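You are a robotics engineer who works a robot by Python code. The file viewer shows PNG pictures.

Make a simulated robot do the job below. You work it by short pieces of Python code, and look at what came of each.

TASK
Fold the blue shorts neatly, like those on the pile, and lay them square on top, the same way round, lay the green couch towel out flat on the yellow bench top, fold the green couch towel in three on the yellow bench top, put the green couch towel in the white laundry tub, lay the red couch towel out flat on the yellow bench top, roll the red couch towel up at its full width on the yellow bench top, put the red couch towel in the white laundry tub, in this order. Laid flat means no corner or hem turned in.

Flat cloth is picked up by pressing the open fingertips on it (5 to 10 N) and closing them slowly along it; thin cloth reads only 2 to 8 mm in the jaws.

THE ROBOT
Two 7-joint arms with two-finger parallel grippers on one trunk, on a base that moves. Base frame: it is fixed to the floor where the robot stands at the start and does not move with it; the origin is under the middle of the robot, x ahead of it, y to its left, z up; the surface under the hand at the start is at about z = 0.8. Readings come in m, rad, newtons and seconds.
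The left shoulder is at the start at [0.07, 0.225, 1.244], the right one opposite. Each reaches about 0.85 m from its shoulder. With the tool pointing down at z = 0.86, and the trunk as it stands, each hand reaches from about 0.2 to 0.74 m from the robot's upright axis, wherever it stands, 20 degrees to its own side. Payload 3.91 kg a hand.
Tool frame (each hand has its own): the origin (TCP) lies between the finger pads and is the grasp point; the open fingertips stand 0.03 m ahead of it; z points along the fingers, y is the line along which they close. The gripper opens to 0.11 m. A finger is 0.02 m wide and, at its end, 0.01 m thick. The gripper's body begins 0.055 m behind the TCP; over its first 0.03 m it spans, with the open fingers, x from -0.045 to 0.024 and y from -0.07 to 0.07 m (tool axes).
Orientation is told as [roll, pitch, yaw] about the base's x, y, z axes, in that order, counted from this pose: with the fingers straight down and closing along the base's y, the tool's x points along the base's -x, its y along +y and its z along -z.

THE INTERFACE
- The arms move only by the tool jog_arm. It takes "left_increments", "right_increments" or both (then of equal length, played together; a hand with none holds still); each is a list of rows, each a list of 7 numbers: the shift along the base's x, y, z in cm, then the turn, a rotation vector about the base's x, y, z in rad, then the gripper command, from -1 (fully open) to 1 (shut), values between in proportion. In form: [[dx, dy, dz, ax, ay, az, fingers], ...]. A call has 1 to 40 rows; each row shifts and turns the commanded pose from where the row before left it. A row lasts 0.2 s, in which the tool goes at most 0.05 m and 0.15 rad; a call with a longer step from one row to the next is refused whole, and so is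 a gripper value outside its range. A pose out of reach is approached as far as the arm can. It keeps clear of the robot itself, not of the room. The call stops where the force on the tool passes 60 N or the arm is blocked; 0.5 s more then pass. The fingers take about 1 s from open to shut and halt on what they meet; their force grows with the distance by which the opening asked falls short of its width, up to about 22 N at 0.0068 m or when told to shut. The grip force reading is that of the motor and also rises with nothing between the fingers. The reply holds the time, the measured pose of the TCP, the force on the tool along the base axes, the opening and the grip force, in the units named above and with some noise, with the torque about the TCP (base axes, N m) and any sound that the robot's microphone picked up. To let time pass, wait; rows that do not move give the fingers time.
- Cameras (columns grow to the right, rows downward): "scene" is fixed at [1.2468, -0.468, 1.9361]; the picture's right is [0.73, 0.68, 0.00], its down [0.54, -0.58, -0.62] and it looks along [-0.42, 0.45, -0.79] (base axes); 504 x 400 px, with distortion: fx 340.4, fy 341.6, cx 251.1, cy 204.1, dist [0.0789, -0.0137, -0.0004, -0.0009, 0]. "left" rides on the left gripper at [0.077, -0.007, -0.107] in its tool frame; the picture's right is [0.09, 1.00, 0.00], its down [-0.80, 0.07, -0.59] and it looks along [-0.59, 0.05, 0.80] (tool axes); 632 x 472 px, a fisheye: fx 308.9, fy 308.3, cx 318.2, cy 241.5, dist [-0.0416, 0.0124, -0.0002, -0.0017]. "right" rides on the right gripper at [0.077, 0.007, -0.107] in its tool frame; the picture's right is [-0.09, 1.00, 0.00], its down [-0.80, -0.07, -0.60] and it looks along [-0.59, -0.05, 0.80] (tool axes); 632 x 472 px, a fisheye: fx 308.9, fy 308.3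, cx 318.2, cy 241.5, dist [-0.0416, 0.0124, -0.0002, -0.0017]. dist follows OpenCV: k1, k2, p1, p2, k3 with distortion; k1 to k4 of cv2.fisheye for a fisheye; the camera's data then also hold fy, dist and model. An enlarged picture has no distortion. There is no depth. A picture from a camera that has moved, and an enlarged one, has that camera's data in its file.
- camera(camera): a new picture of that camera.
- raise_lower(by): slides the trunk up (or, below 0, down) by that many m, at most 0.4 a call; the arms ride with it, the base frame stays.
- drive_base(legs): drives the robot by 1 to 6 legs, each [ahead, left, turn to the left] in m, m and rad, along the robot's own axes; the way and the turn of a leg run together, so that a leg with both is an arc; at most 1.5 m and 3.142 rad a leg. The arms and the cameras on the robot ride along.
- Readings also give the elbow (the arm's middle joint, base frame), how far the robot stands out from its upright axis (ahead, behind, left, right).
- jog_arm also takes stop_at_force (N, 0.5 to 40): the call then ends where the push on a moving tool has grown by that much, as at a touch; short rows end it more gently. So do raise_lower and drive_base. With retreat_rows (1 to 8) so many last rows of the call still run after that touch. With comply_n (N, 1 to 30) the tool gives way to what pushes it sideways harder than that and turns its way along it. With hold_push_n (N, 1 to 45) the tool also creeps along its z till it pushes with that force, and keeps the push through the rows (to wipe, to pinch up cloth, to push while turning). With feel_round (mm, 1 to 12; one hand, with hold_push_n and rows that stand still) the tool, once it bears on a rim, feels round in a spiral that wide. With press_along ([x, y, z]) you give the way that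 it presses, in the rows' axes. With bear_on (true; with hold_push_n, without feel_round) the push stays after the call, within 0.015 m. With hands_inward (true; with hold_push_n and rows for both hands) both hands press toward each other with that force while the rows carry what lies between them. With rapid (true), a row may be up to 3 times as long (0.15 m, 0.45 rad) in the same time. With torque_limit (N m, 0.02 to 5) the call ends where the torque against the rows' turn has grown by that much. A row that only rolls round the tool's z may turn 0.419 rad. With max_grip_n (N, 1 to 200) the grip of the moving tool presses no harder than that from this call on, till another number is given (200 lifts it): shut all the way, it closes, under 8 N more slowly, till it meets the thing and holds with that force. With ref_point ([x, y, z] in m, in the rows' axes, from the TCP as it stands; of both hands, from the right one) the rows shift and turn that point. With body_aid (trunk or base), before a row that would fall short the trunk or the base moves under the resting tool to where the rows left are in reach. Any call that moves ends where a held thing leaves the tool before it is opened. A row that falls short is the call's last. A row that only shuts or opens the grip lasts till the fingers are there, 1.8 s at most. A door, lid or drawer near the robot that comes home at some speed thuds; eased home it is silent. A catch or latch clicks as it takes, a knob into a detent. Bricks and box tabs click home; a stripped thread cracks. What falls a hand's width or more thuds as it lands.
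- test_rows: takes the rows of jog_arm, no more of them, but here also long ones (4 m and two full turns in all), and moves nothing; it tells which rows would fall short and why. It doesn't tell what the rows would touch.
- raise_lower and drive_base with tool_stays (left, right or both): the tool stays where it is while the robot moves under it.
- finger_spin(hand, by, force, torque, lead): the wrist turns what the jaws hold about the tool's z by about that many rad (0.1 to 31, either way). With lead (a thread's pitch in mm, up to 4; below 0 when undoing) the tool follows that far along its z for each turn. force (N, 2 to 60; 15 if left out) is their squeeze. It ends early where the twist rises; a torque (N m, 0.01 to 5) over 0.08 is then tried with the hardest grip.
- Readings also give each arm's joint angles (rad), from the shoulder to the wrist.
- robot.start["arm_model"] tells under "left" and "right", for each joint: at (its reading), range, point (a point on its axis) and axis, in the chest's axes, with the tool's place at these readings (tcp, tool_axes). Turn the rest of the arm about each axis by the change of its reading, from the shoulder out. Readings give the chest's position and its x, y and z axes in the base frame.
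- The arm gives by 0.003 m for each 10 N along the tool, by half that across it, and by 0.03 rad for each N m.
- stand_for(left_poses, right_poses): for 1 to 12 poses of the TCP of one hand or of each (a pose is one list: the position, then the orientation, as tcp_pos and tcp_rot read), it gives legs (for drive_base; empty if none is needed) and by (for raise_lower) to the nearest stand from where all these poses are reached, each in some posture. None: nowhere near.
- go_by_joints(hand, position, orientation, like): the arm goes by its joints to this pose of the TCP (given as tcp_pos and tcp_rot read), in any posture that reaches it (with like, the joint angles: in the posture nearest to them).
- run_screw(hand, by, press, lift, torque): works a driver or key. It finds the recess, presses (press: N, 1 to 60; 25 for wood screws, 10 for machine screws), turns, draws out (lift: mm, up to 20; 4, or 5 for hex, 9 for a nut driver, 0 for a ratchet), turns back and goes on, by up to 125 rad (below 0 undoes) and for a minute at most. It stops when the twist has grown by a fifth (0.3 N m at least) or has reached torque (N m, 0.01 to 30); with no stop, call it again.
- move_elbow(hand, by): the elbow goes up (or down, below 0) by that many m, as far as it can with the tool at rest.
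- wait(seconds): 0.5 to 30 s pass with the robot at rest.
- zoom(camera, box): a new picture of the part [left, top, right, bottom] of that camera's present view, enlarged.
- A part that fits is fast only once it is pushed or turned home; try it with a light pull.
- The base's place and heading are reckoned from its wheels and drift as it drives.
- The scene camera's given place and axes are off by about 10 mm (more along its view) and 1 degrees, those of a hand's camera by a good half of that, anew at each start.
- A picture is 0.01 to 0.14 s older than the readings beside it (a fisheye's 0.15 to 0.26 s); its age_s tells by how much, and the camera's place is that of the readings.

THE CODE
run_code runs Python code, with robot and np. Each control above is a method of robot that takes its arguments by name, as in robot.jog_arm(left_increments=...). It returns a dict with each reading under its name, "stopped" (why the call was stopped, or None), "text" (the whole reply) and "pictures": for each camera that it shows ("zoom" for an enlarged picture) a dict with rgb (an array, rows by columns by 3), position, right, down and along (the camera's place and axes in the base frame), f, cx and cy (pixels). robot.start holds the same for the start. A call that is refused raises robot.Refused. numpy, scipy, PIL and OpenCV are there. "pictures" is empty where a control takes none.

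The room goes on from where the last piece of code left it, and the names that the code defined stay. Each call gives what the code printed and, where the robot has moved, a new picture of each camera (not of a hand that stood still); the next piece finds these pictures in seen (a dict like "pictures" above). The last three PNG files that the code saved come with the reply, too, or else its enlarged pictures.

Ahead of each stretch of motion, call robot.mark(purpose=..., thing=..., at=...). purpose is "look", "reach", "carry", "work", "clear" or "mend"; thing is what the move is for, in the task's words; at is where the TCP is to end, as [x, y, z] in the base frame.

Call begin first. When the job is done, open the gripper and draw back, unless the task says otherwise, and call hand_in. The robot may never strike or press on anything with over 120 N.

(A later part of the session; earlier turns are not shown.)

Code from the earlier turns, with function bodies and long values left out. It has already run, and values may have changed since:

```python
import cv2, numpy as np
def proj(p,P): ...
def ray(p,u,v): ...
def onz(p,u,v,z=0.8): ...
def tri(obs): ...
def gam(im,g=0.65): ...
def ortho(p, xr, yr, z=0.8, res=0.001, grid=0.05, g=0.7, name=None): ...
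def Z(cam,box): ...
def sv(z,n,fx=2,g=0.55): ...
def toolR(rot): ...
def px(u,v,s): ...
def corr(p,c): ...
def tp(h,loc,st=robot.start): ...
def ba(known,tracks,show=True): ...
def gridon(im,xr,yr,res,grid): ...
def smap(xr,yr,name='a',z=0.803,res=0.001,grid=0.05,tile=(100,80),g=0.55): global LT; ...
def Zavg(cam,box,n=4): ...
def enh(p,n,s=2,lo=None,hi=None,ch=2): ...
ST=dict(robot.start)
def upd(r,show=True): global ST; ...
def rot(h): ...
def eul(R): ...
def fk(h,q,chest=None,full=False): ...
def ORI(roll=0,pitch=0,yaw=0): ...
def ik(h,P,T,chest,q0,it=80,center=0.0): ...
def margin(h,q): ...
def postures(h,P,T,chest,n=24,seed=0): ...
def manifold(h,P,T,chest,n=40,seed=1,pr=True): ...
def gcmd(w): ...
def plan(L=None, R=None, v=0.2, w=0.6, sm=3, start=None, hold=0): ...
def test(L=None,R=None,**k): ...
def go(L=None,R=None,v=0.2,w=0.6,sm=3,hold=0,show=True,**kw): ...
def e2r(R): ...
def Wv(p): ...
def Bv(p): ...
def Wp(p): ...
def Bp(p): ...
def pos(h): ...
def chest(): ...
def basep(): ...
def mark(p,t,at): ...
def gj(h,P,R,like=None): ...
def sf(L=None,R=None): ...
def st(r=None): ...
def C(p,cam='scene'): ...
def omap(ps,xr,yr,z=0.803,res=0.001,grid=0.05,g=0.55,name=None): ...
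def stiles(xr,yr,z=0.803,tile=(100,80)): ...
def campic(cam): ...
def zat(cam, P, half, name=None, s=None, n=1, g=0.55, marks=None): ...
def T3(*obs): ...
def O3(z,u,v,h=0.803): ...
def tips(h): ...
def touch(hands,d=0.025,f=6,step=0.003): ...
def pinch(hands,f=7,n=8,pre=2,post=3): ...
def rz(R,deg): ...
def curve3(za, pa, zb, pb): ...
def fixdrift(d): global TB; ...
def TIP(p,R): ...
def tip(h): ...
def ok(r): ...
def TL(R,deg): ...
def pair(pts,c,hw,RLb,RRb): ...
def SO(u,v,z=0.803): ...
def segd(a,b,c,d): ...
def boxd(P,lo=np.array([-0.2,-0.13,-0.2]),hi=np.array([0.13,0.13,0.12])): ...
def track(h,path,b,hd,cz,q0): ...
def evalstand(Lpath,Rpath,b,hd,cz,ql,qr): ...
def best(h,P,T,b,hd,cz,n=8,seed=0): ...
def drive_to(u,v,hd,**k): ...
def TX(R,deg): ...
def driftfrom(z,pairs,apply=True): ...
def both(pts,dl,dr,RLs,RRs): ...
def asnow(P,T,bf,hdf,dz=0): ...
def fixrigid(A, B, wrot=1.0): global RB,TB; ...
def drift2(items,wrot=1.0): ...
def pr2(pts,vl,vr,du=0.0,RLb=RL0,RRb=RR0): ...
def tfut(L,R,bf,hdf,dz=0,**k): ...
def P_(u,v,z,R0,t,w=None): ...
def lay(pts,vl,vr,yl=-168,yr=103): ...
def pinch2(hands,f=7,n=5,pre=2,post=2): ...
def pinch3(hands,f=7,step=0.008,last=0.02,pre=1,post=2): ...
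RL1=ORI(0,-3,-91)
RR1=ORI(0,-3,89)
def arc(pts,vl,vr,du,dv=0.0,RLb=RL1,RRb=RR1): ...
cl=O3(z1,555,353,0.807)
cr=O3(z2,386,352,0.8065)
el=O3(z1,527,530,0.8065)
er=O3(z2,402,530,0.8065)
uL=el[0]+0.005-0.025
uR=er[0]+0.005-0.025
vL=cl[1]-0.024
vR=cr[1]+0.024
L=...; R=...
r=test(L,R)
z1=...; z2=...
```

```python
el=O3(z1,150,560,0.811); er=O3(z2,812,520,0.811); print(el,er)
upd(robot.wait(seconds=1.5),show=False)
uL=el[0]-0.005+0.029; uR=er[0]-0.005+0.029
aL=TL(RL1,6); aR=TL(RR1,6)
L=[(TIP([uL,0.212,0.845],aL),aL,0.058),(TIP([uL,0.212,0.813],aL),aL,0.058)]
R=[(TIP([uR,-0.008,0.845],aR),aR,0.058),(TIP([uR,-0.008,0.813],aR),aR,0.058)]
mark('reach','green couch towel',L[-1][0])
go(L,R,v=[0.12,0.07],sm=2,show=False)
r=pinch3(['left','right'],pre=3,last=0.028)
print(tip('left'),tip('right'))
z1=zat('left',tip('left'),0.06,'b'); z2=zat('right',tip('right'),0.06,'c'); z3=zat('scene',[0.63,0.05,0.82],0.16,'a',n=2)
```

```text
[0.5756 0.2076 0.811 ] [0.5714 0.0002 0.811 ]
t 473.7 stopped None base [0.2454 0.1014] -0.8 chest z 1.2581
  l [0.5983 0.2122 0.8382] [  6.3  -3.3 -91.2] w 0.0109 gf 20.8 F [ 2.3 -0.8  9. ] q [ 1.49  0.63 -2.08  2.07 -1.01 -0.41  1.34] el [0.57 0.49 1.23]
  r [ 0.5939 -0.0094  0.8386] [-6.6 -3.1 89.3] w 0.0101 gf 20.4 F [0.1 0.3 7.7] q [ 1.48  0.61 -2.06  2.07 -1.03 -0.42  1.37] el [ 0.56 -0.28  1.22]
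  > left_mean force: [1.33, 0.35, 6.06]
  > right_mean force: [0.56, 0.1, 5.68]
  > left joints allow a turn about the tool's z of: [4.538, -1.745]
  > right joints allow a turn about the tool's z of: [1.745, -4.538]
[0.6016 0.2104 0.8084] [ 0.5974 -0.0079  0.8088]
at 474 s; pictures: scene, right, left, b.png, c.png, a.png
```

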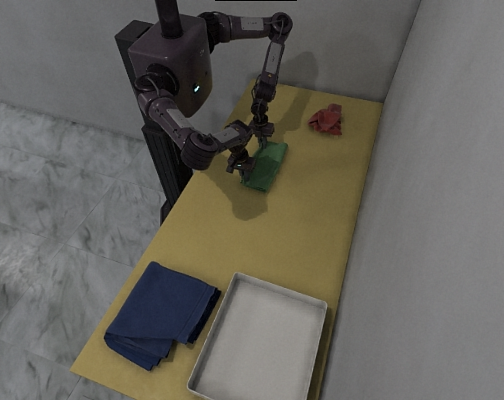

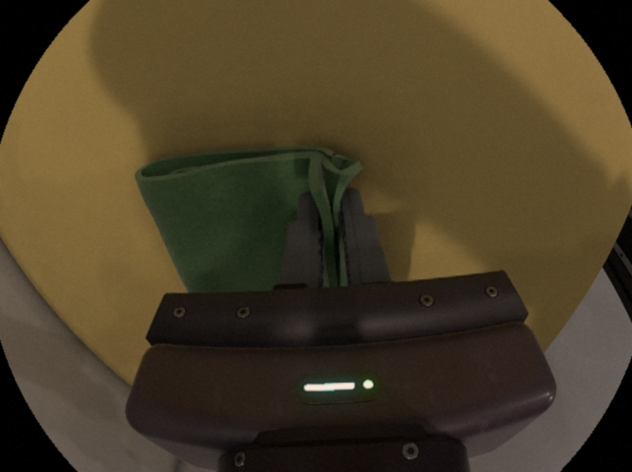

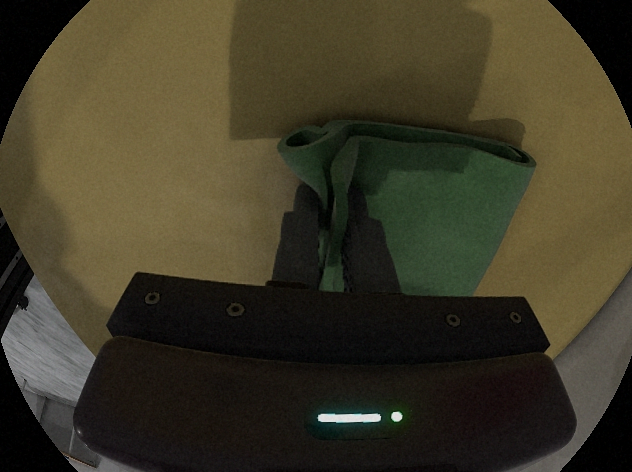

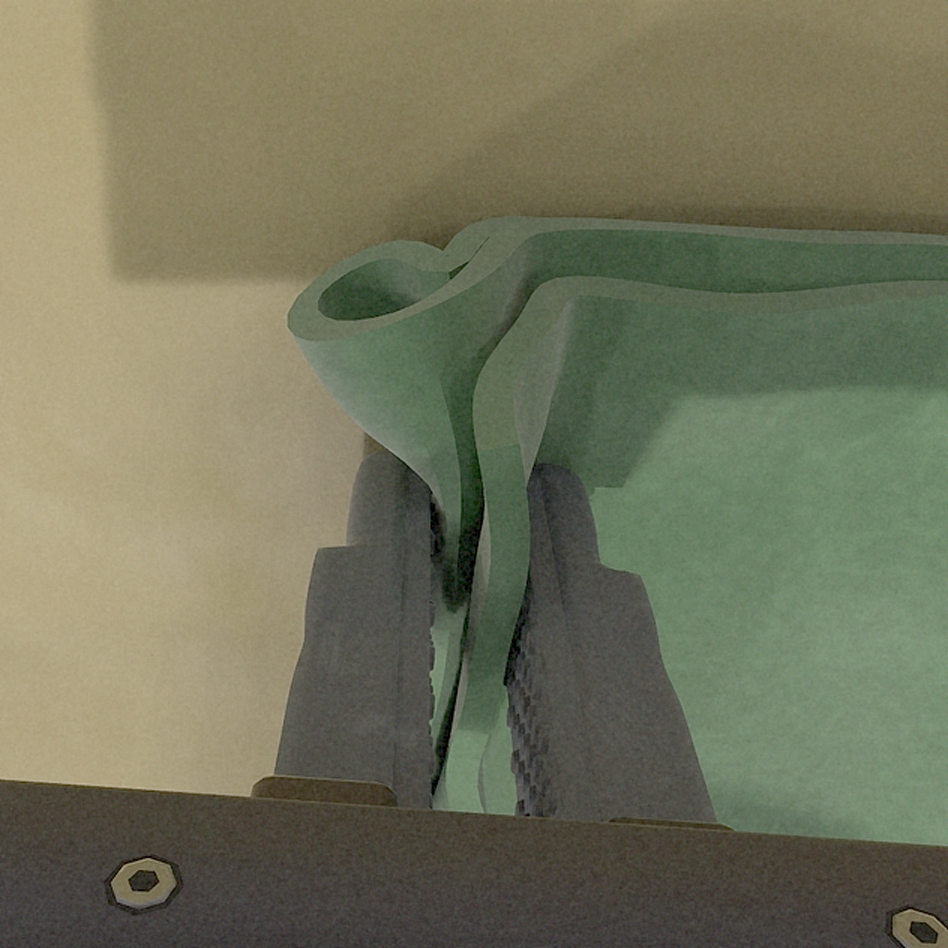

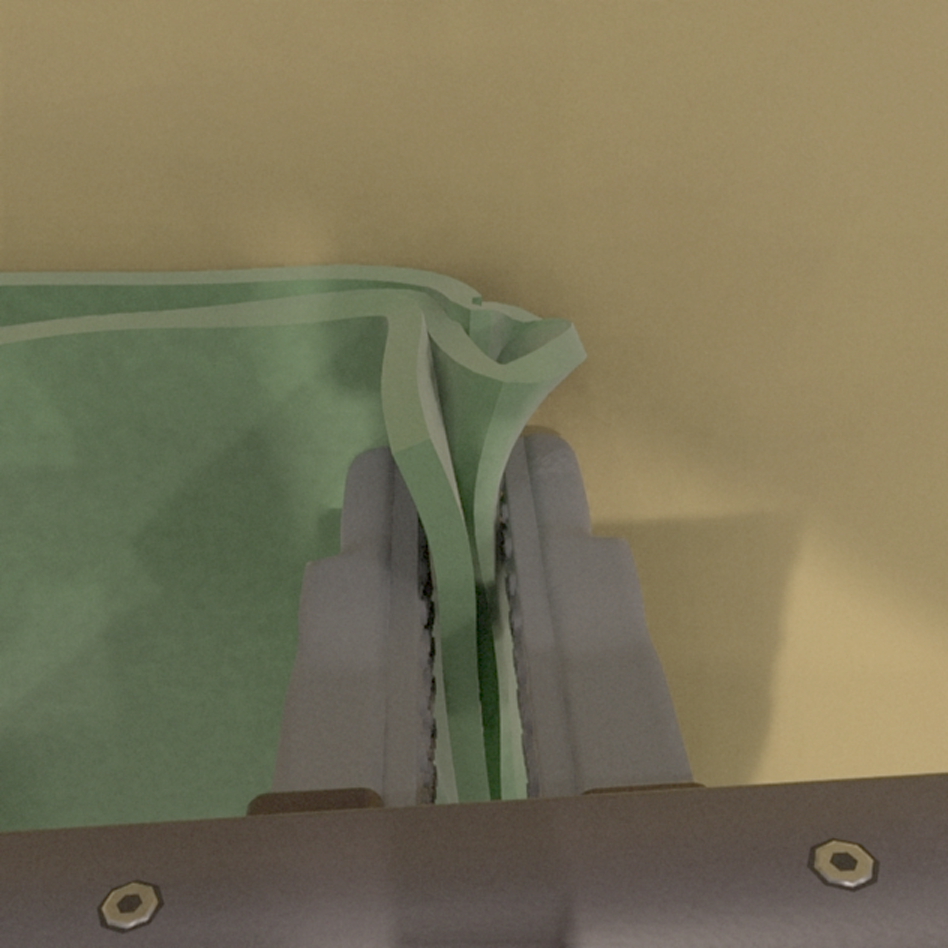

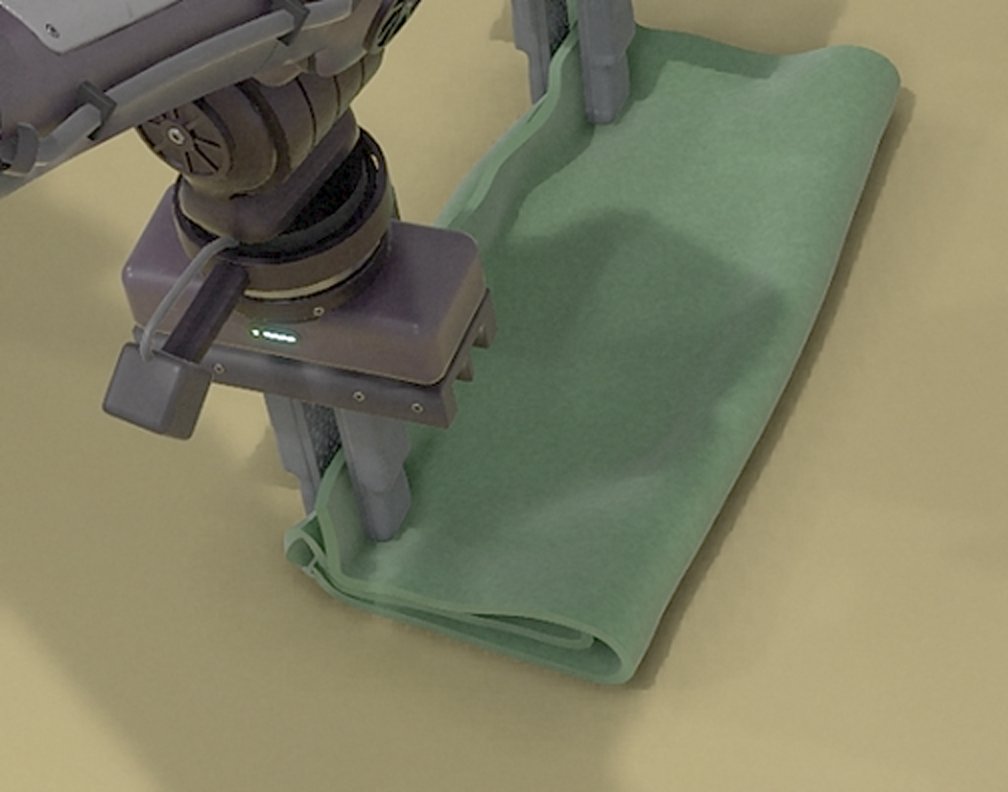

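```python
pts=[(0.97,1.0,28),(1.015,0.945,34),(0.975,0.895,33),(0.925,0.845,30),(0.895,0.817,28),(0.86,0.822,15),(0.85,0.90,10)]
L,R=arc(pts,-0.536,-0.754,-0.004)
r=tfut(L,R,(0.27,-0.52),0.0)
L,R=arc([(0.61,0.84,7),(0.66,0.915,12),(0.76,1.0,18),(0.86,1.03,22)],0.2104,-0.0079,-0.004,-0.125)
r2=test(L,R)
if ok(r) and ok(r2):
    mark('carry','green couch towel',[0.87,-0.536,1.06])
    go(L,R,v=[0.1,0.15,0.18,0.18],show=False)
    drive_to(0.27,-0.52,-0.3)
    z3=zat('scene',[0.89,-0.64,0.93],0.26,'a',n=2,marks=tips('left')+tips('right'))
    z1=zat('left',[0.9,-0.55,0.86],0.2,'b'); z2=zat('right',[0.9,-0.74,0.86],0.2,'c')
```

```text
23 rows: every row is in reach
12 rows: every row is in reach
t 482.3 stopped None base [ 0.2815 -0.5364] 0.4 chest z 1.2586
  l [ 0.8829 -0.5433  1.0545] [ 21.7  -2.1 -91. ] w 0.0099 gf 18.5 F [ 0.7 -0.4 -0.7] q [ 1.87  0.15 -1.87  1.34 -1.21  0.01  1.19] el [ 0.64 -0.29  1.34]
  r [ 0.8833 -0.7667  1.054 ] [-21.6  -3.3  91.3] w 0.0099 gf 19.9 F [-0.1  1.3 -2.4] q [ 1.9   0.81 -1.9   1.62 -1.17 -0.01  0.82] el [ 0.56 -0.97  1.32]
at 483 s; pictures: scene, right, left, a.png, b.png, c.png
```

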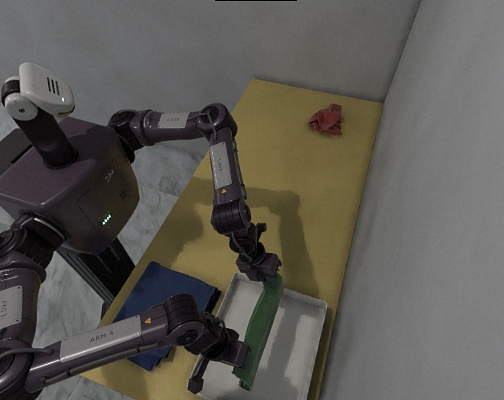

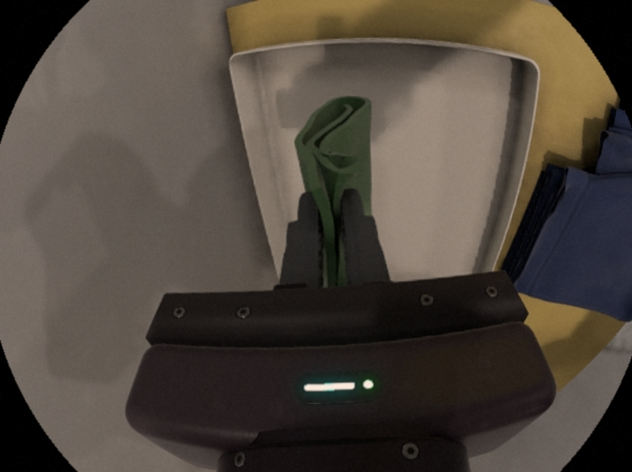

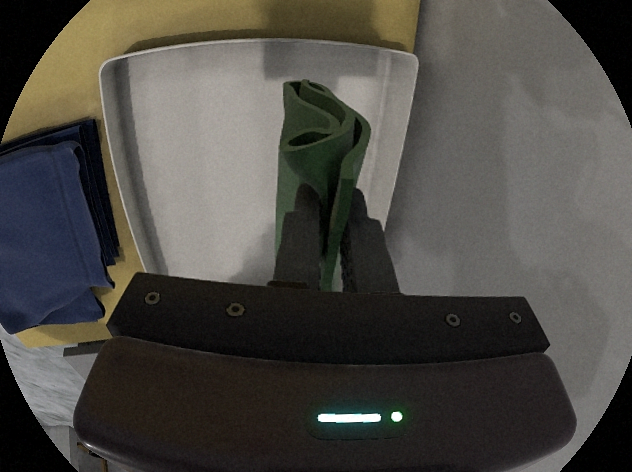

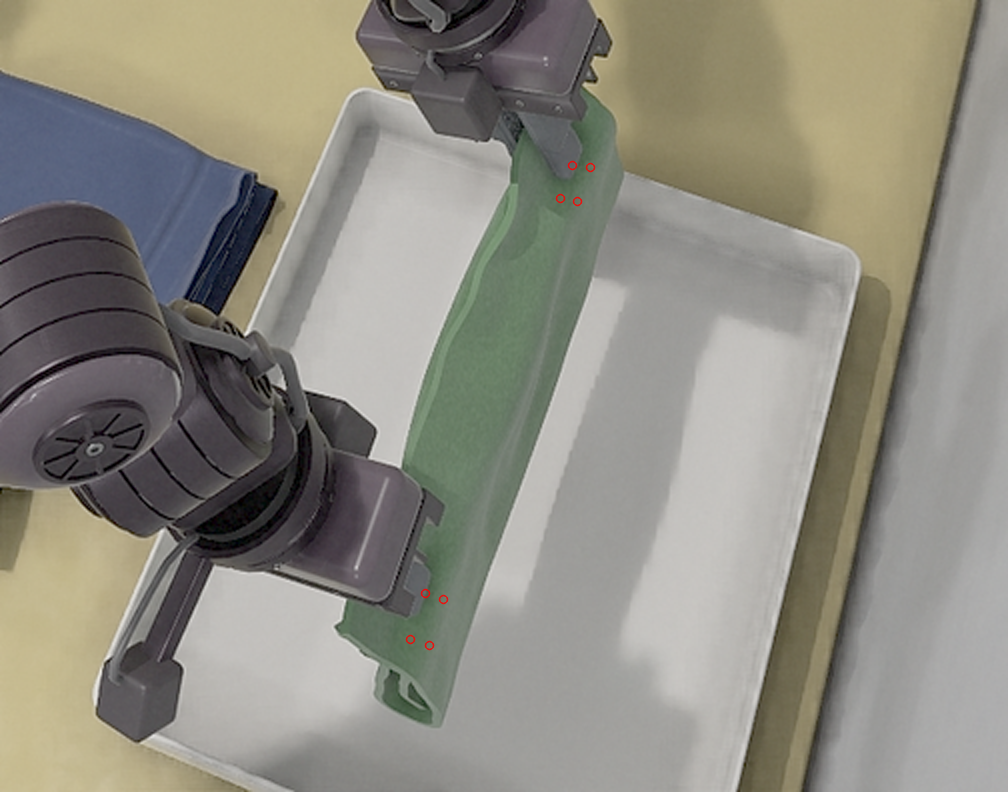

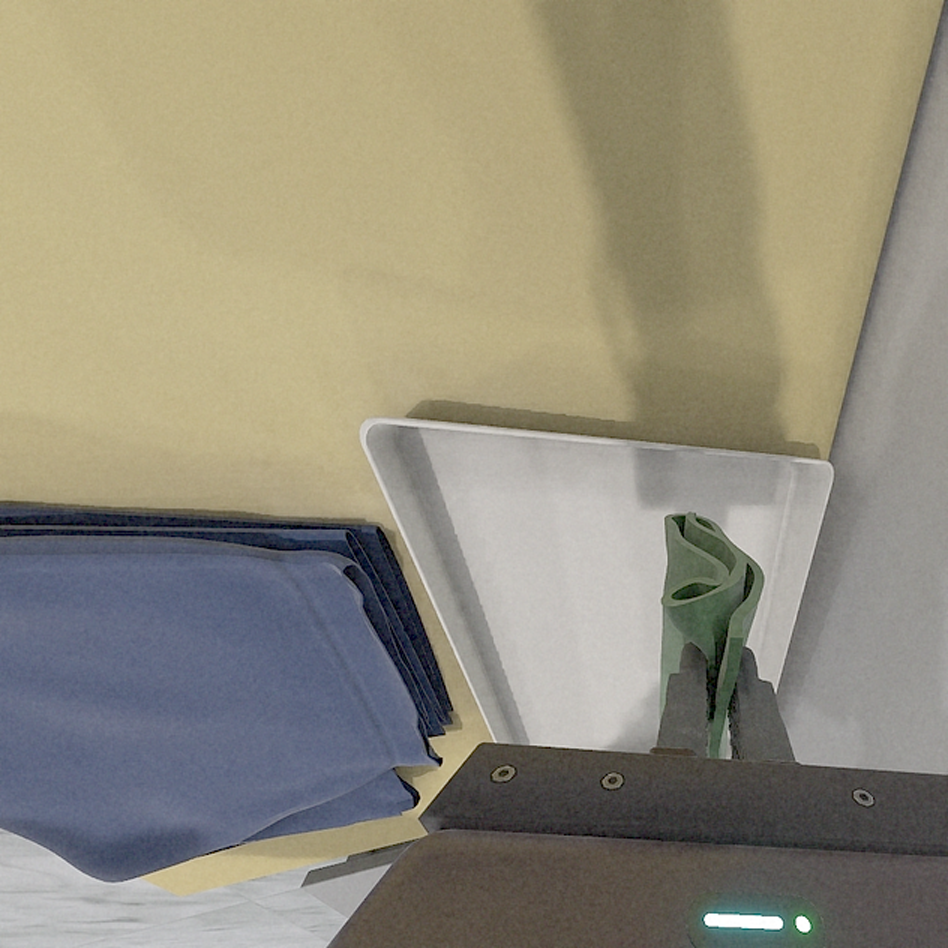

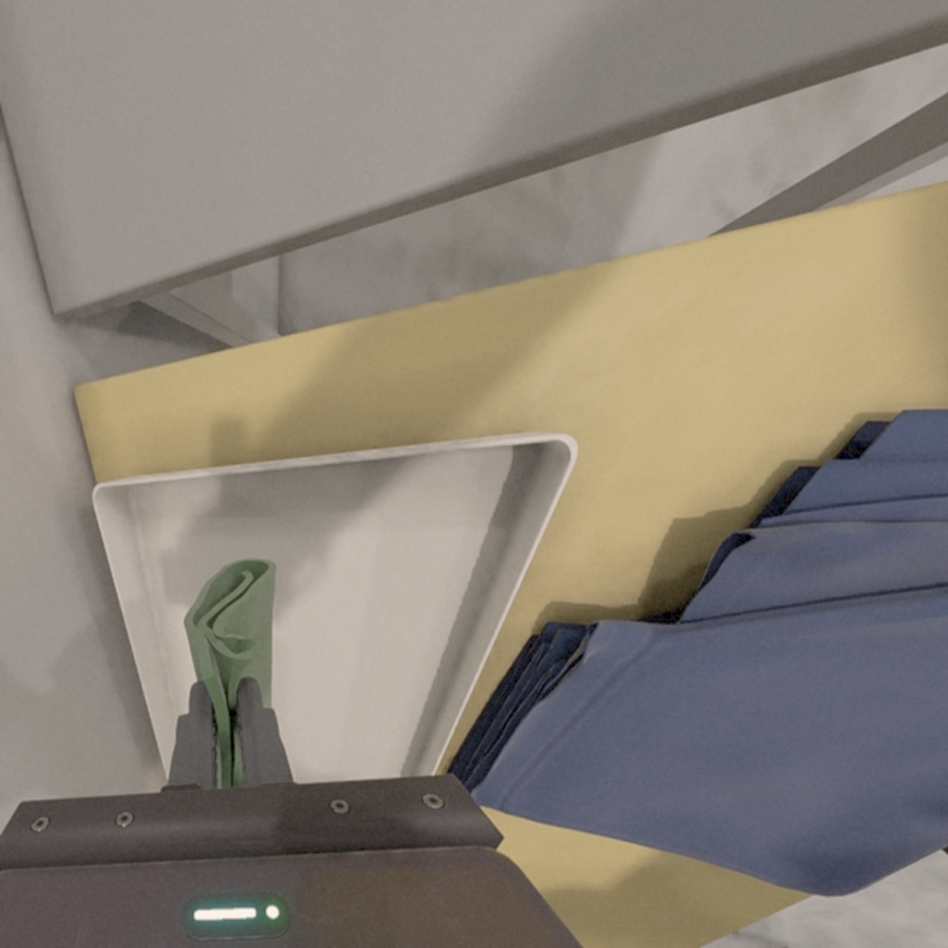

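```python
h=0.856
A=[O3(z1,366,424,h),O3(z1,831,463,h),O3(z2,573,438,h)]; B=[O3(z3,352,93,h),O3(z3,857,255,h),O3(z3,97,712,h)]
print(np.round(A,4),np.round(B,4),O3(z2,96,487,h))
Q,t=fixrigid(A,B,0.7); print(Q@O3(z2,96,487,h)+t, tip('left'),tip('right'))
```

```text
[[ 0.7478 -0.4732  0.856 ]
 [ 1.0667 -0.4695  0.856 ]
 [ 0.7493 -0.8419  0.856 ]] [[ 0.7285 -0.4639  0.856 ]
 [ 1.0509 -0.4596  0.856 ]
 [ 0.7333 -0.8346  0.856 ]] [ 1.0638 -0.8409  0.856 ]
turn deg 0.18675081962261167 shift [-0.017   0.0088]
[ 1.0476 -0.8314  0.856 ] [ 0.8768 -0.5356  1.0266] [ 0.8779 -0.7559  1.0262]
at 483 s; pictures: none, as the robot has not moved
```

```python
L,R=arc([(0.96,0.995,28),(1.008,0.95,34),(1.0,0.93,34),(0.96,0.895,33),(0.92,0.852,30),(0.896,0.823,28)],-0.537,-0.756,-0.001)
r=test(L,R)
if ok(r):
    mark('carry','green couch towel',L[-1][0])
    go(L,R,v=[0.14,0.1,0.08,0.1,0.1,0.08])
    z3=zat('scene',[0.92,-0.64,0.83],0.22,'a',n=2)
    z1=zat('left',tip('left')+[0.04,0,0],0.08,'b'); z2=zat('right',tip('right')+[0.04,0,0],0.08,'c')
```

```text
10 rows: every row is in reach
t 487.7 stopped None base [ 0.2643 -0.5294] 0.6 chest z 1.2589
  l [ 0.8819 -0.5343  0.8497] [ 27.9  -2.2 -92.1] w 0.0096 gf 17.6 F [-0.2 -0.1 -0.7] q [ 1.49  0.06 -2.07  1.14 -0.8  -0.29  1.07] el [ 0.63 -0.3   1.22]
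  r [ 0.8806 -0.7555  0.8504] [-28.2  -3.1  90.4] w 0.0096 gf 19.0 F [-0.2  0.4  0.7] q [ 1.49  0.73 -2.04  1.46 -0.64 -0.3   0.7 ] el [ 0.57 -0.94  1.23]
  > left joints allow a turn about the tool's z of: [4.363, -4.363]
  > right joints allow a turn about the tool's z of: [4.887, -4.014]
  miss {'left': [-0.1, 1.2, 0.2], 'right': [-0.3, 2.1, 1.0]}
at 488 s; pictures: scene, right, left, a.png, b.png, c.png
```

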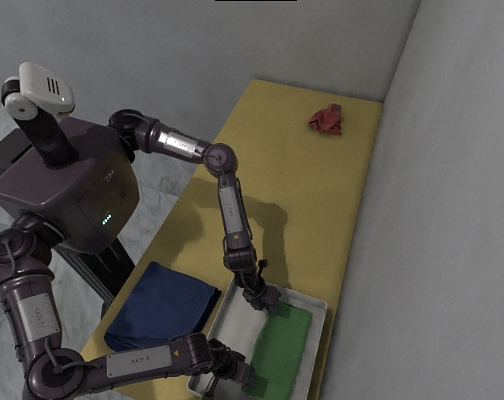

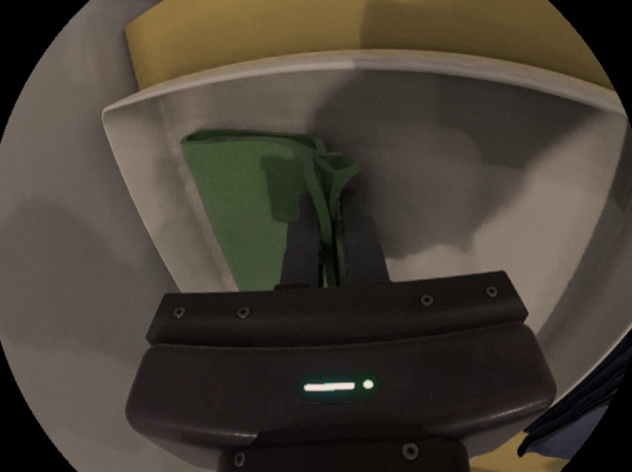

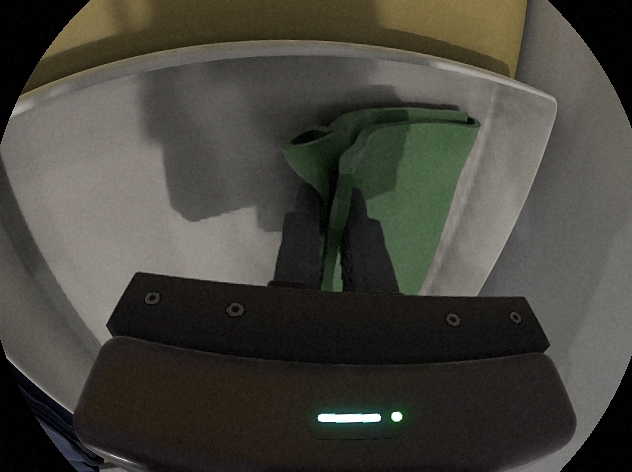

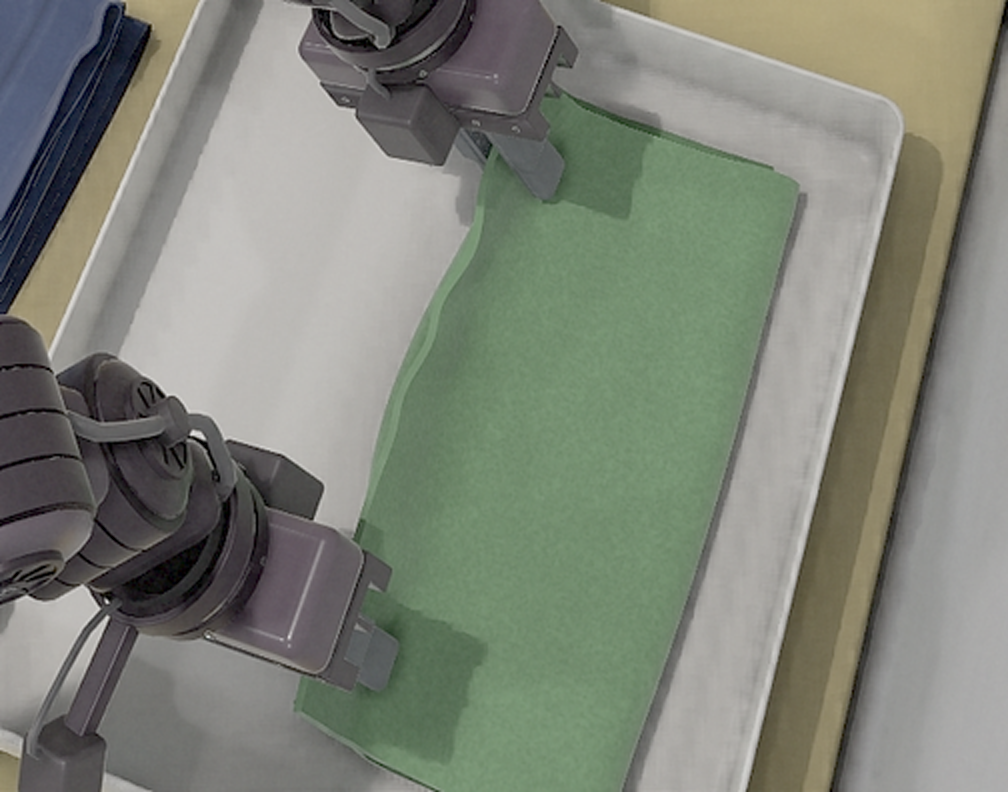

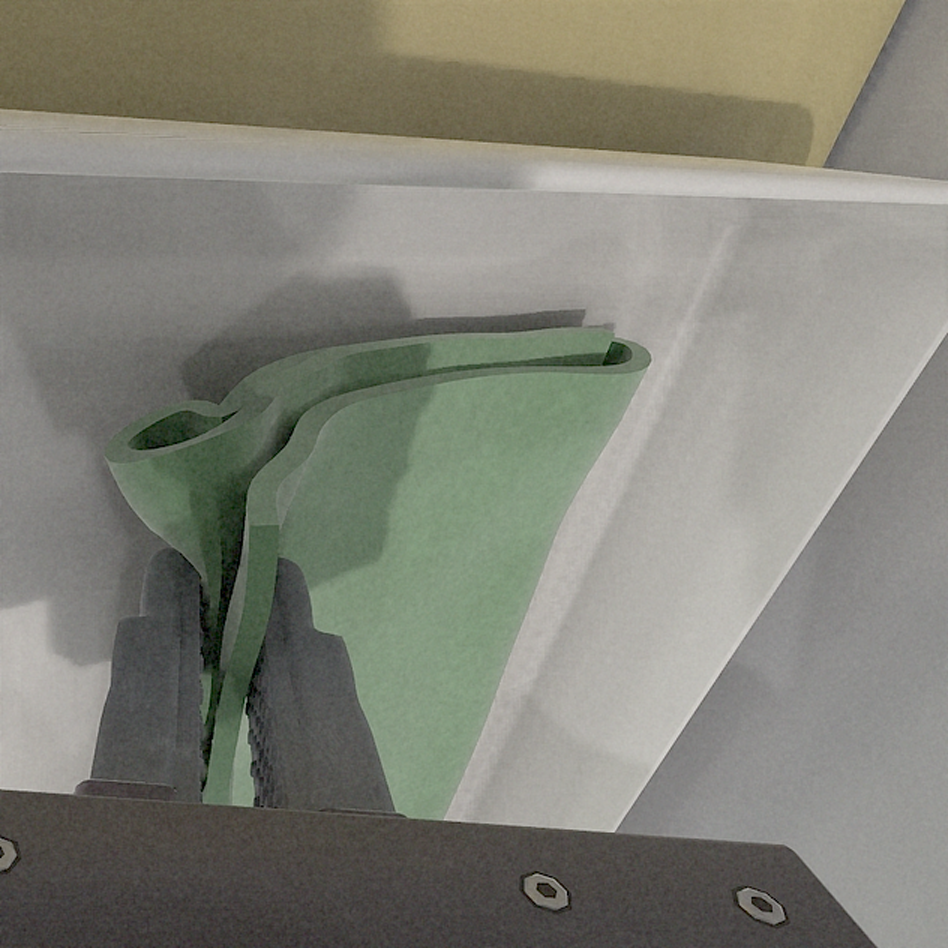

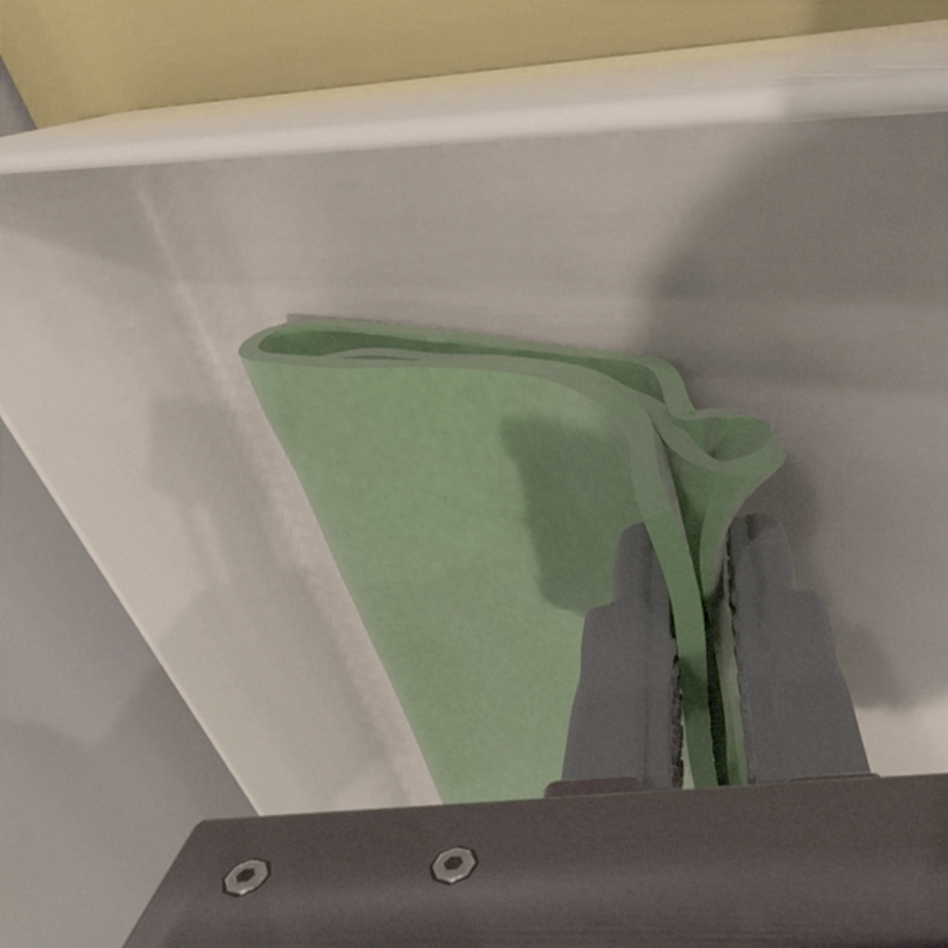

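```python
L,R=arc([(0.888,0.825,22,0.026),(0.872,0.826,13,0.036),(0.838,0.827,8,0.036),(0.835,0.88,8,0.04),(0.80,0.98,10,0.04)],-0.537,-0.756,-0.001)
r=test(L,R)
if ok(r):
    mark('clear','green couch towel',L[-1][0])
    go(L,R,v=[0.03,0.04,0.06,0.12,0.18],sm=2)
    z3=zat('scene',[0.92,-0.64,0.83],0.22,'a',n=2)
    z1=zat('left',[0.93,-0.55,0.81],0.1,'b'); z2=zat('right',[0.93,-0.75,0.81],0.1,'c')
```

```text
10 rows: every row is in reach
t 491.3 stopped None base [ 0.2643 -0.5294] 0.6 chest z 1.2586
  l [ 0.7945 -0.5358  1.0096] [ 10.   -3.  -91.4] w 0.0387 gf 0.1 F [ 0.9  0.9 -0.3] q [ 1.83  0.18 -1.88  1.48 -1.22  0.13  1.28] el [ 0.62 -0.27  1.33]
  r [ 0.7932 -0.7573  1.0095] [-9.9 -2.9 89.6] w 0.0403 gf 0.0 F [-0.6 -0.4 -0.9] q [ 1.86  0.86 -1.92  1.76 -1.26  0.05  0.92] el [ 0.54 -0.97  1.31]
  > left joints allow a turn about the tool's z of: [4.712, -1.745]
  > right joints allow a turn about the tool's z of: [2.094, -4.014]
  miss {'left': [-0.3, -0.3, 0.1], 'right': [-0.5, 0.3, 0.0]}
at 491 s; pictures: scene, right, left, a.png, b.png, c.png
```

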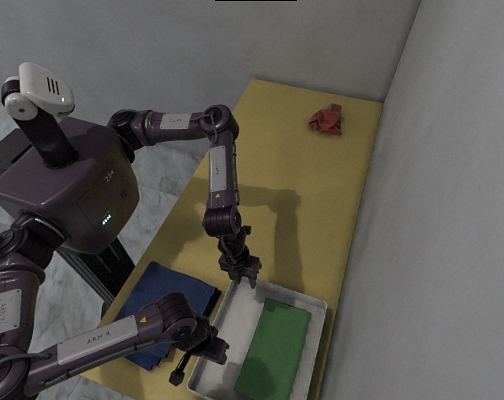

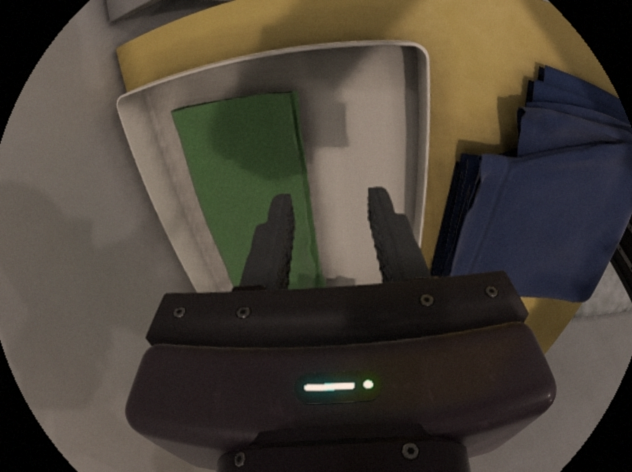

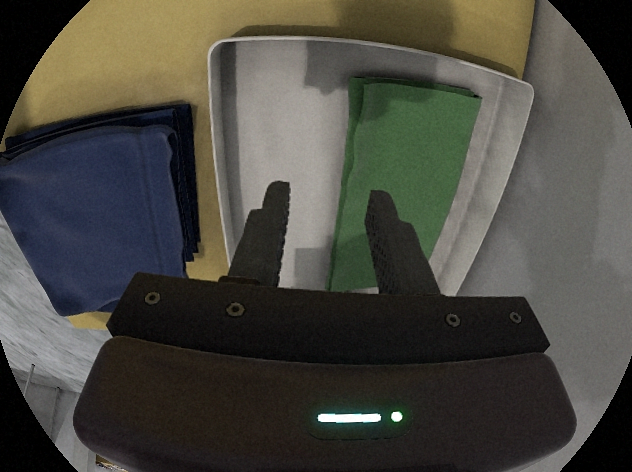

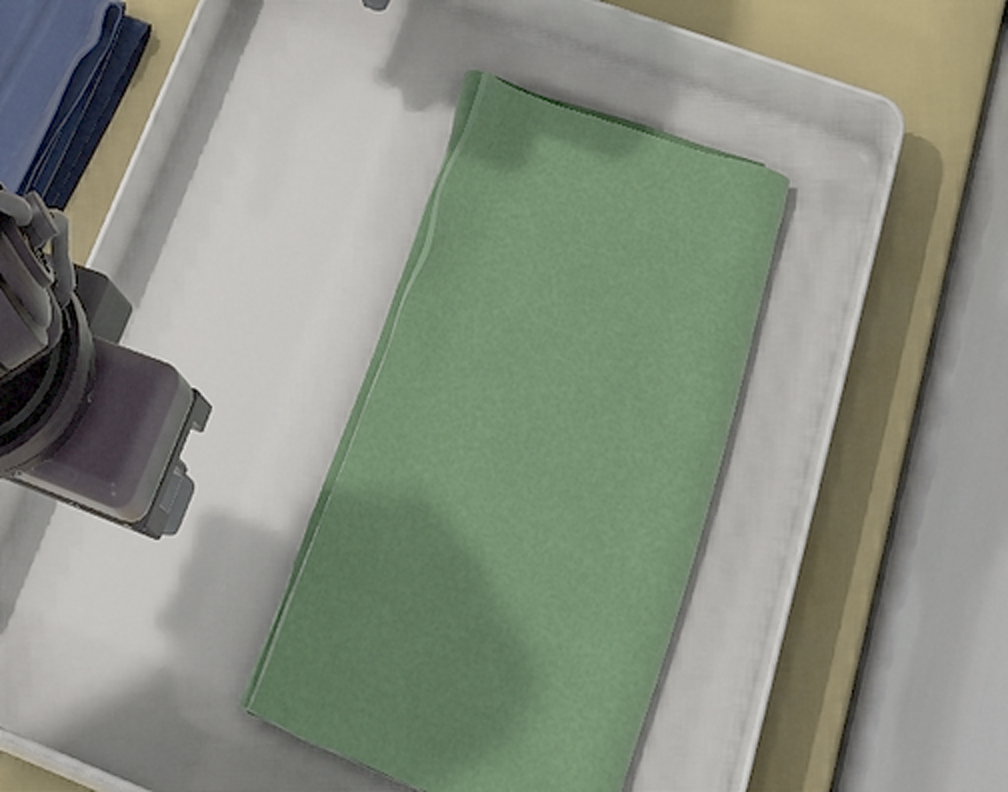

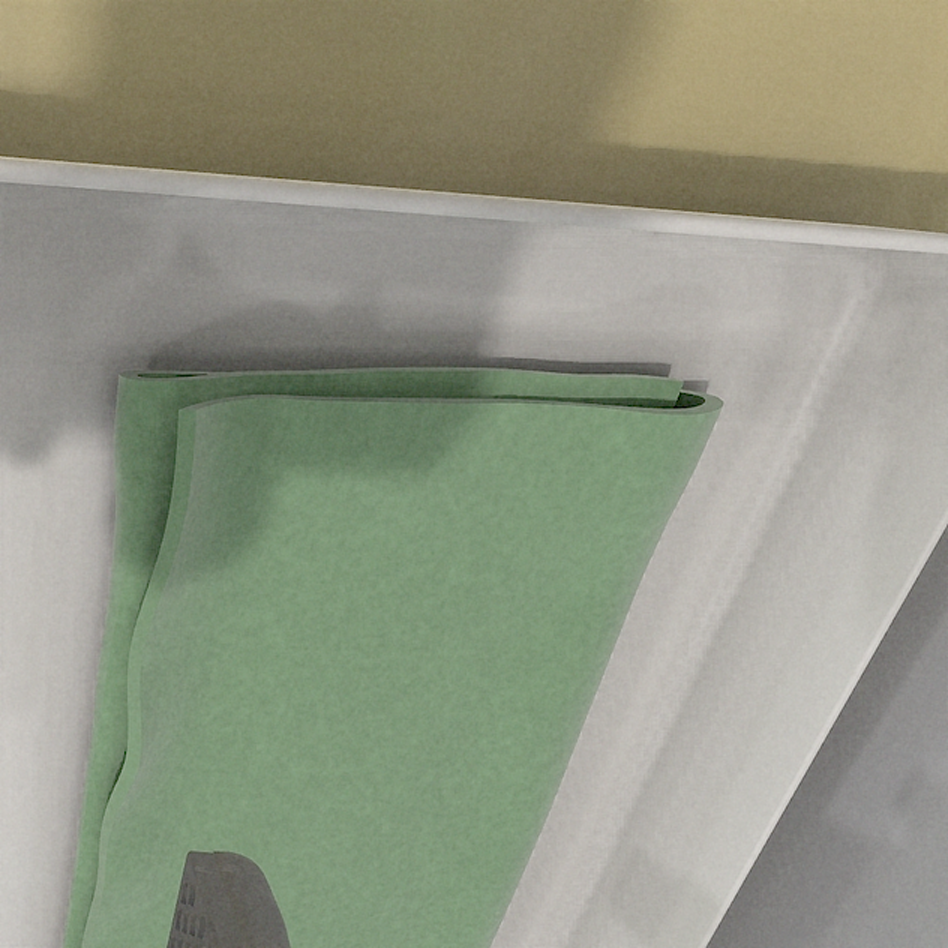

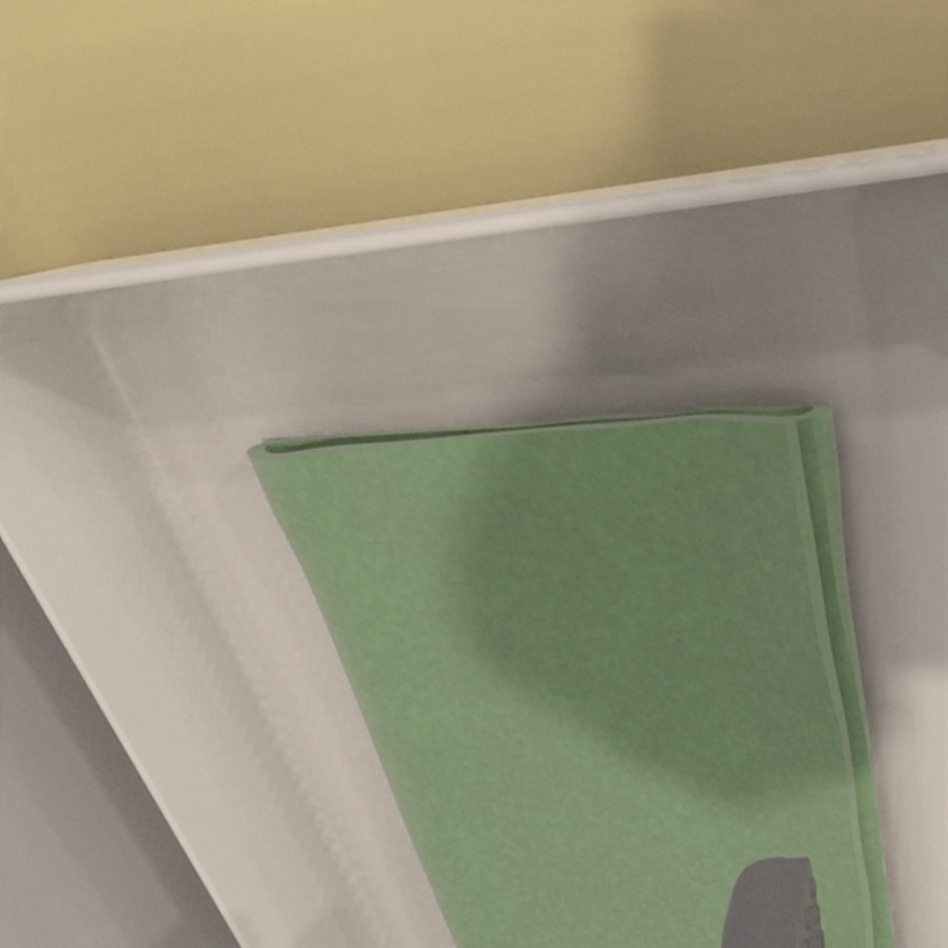

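```python
mark('reach','red couch towel',[0.86,0.42,0.97])
drive_to(0.27,0.085,0.0)
a=ORI(0,0,-90)
L=[(TIP([0.83,0.28,0.975],TL(a,5)),TL(a,5),0.045),(TIP([0.86,0.42,0.94],a),a,0.05)]
R=[([0.76,-0.13,1.03],ORI(0,-14,82),0.045),([0.72,-0.10,1.06],ORI(0,-28,74),0.05)]
r=test(L,R)
if ok(r): go(L,R,v=0.2)
print(ST['text'].split('stands out')[1][:30])
z1=zat('left',[0.86,0.43,0.84],0.09,'a',n=2); z2=zat('left',[0.85,0.48,0.83],0.2,'b',n=1); z3=zat('scene',[0.86,0.42,0.88],0.11,'c',n=6,g=0.5,marks=tips('left'))
```

```text
t 495.3 stopped None base [0.2631 0.0936] 0.5 chest z 1.2586
  l [0.798  0.0887 1.0099] [ 10.   -3.1 -91.7] w 0.0387 gf 0.0 F [0.7 0.6 0.2] q [ 1.83  0.18 -1.88  1.48 -1.22  0.13  1.28] el [0.62 0.36 1.33]
  r [ 0.796  -0.1335  1.0101] [-9.9 -3.1 89.4] w 0.0403 gf 0.1 F [-0.3  0.6  1.4] q [ 1.86  0.86 -1.92  1.76 -1.26  0.06  0.92] el [ 0.54 -0.34  1.31]
11 rows: every row is in reach
t 498.6 stopped None base [0.2632 0.0937] 0.5 chest z 1.2588
  l [0.8603 0.4194 0.9696] [ -0.2   0.  -90.2] w 0.0507 gf 0.1 F [ 0.6  0.5 -0.6] q [ 1.82  0.62 -2.17  1.14 -1.24  0.37  0.51] el [0.58 0.48 1.31]
  r [ 0.7203 -0.1003  1.0596] [  0. -28.  74.] w 0.0494 gf 0.0 F [-0.8 -1.6  1.2] q [ 1.82  1.22 -1.73  2.06 -1.14  0.3   1.22] el [ 0.46 -0.41  1.29]
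  > left joints allow a turn about the tool's z of: [3.665, -2.618]
  > right joints allow a turn about the tool's z of: [1.745, -4.189]
  miss {'left': [0.3, -0.6, -0.4], 'right': [0.3, -0.3, -0.4]}
: [0.65, 0.26, 0.46, 0.57]
che
at 499 s; pictures: scene, right, left, a.png, b.png, c.png
```

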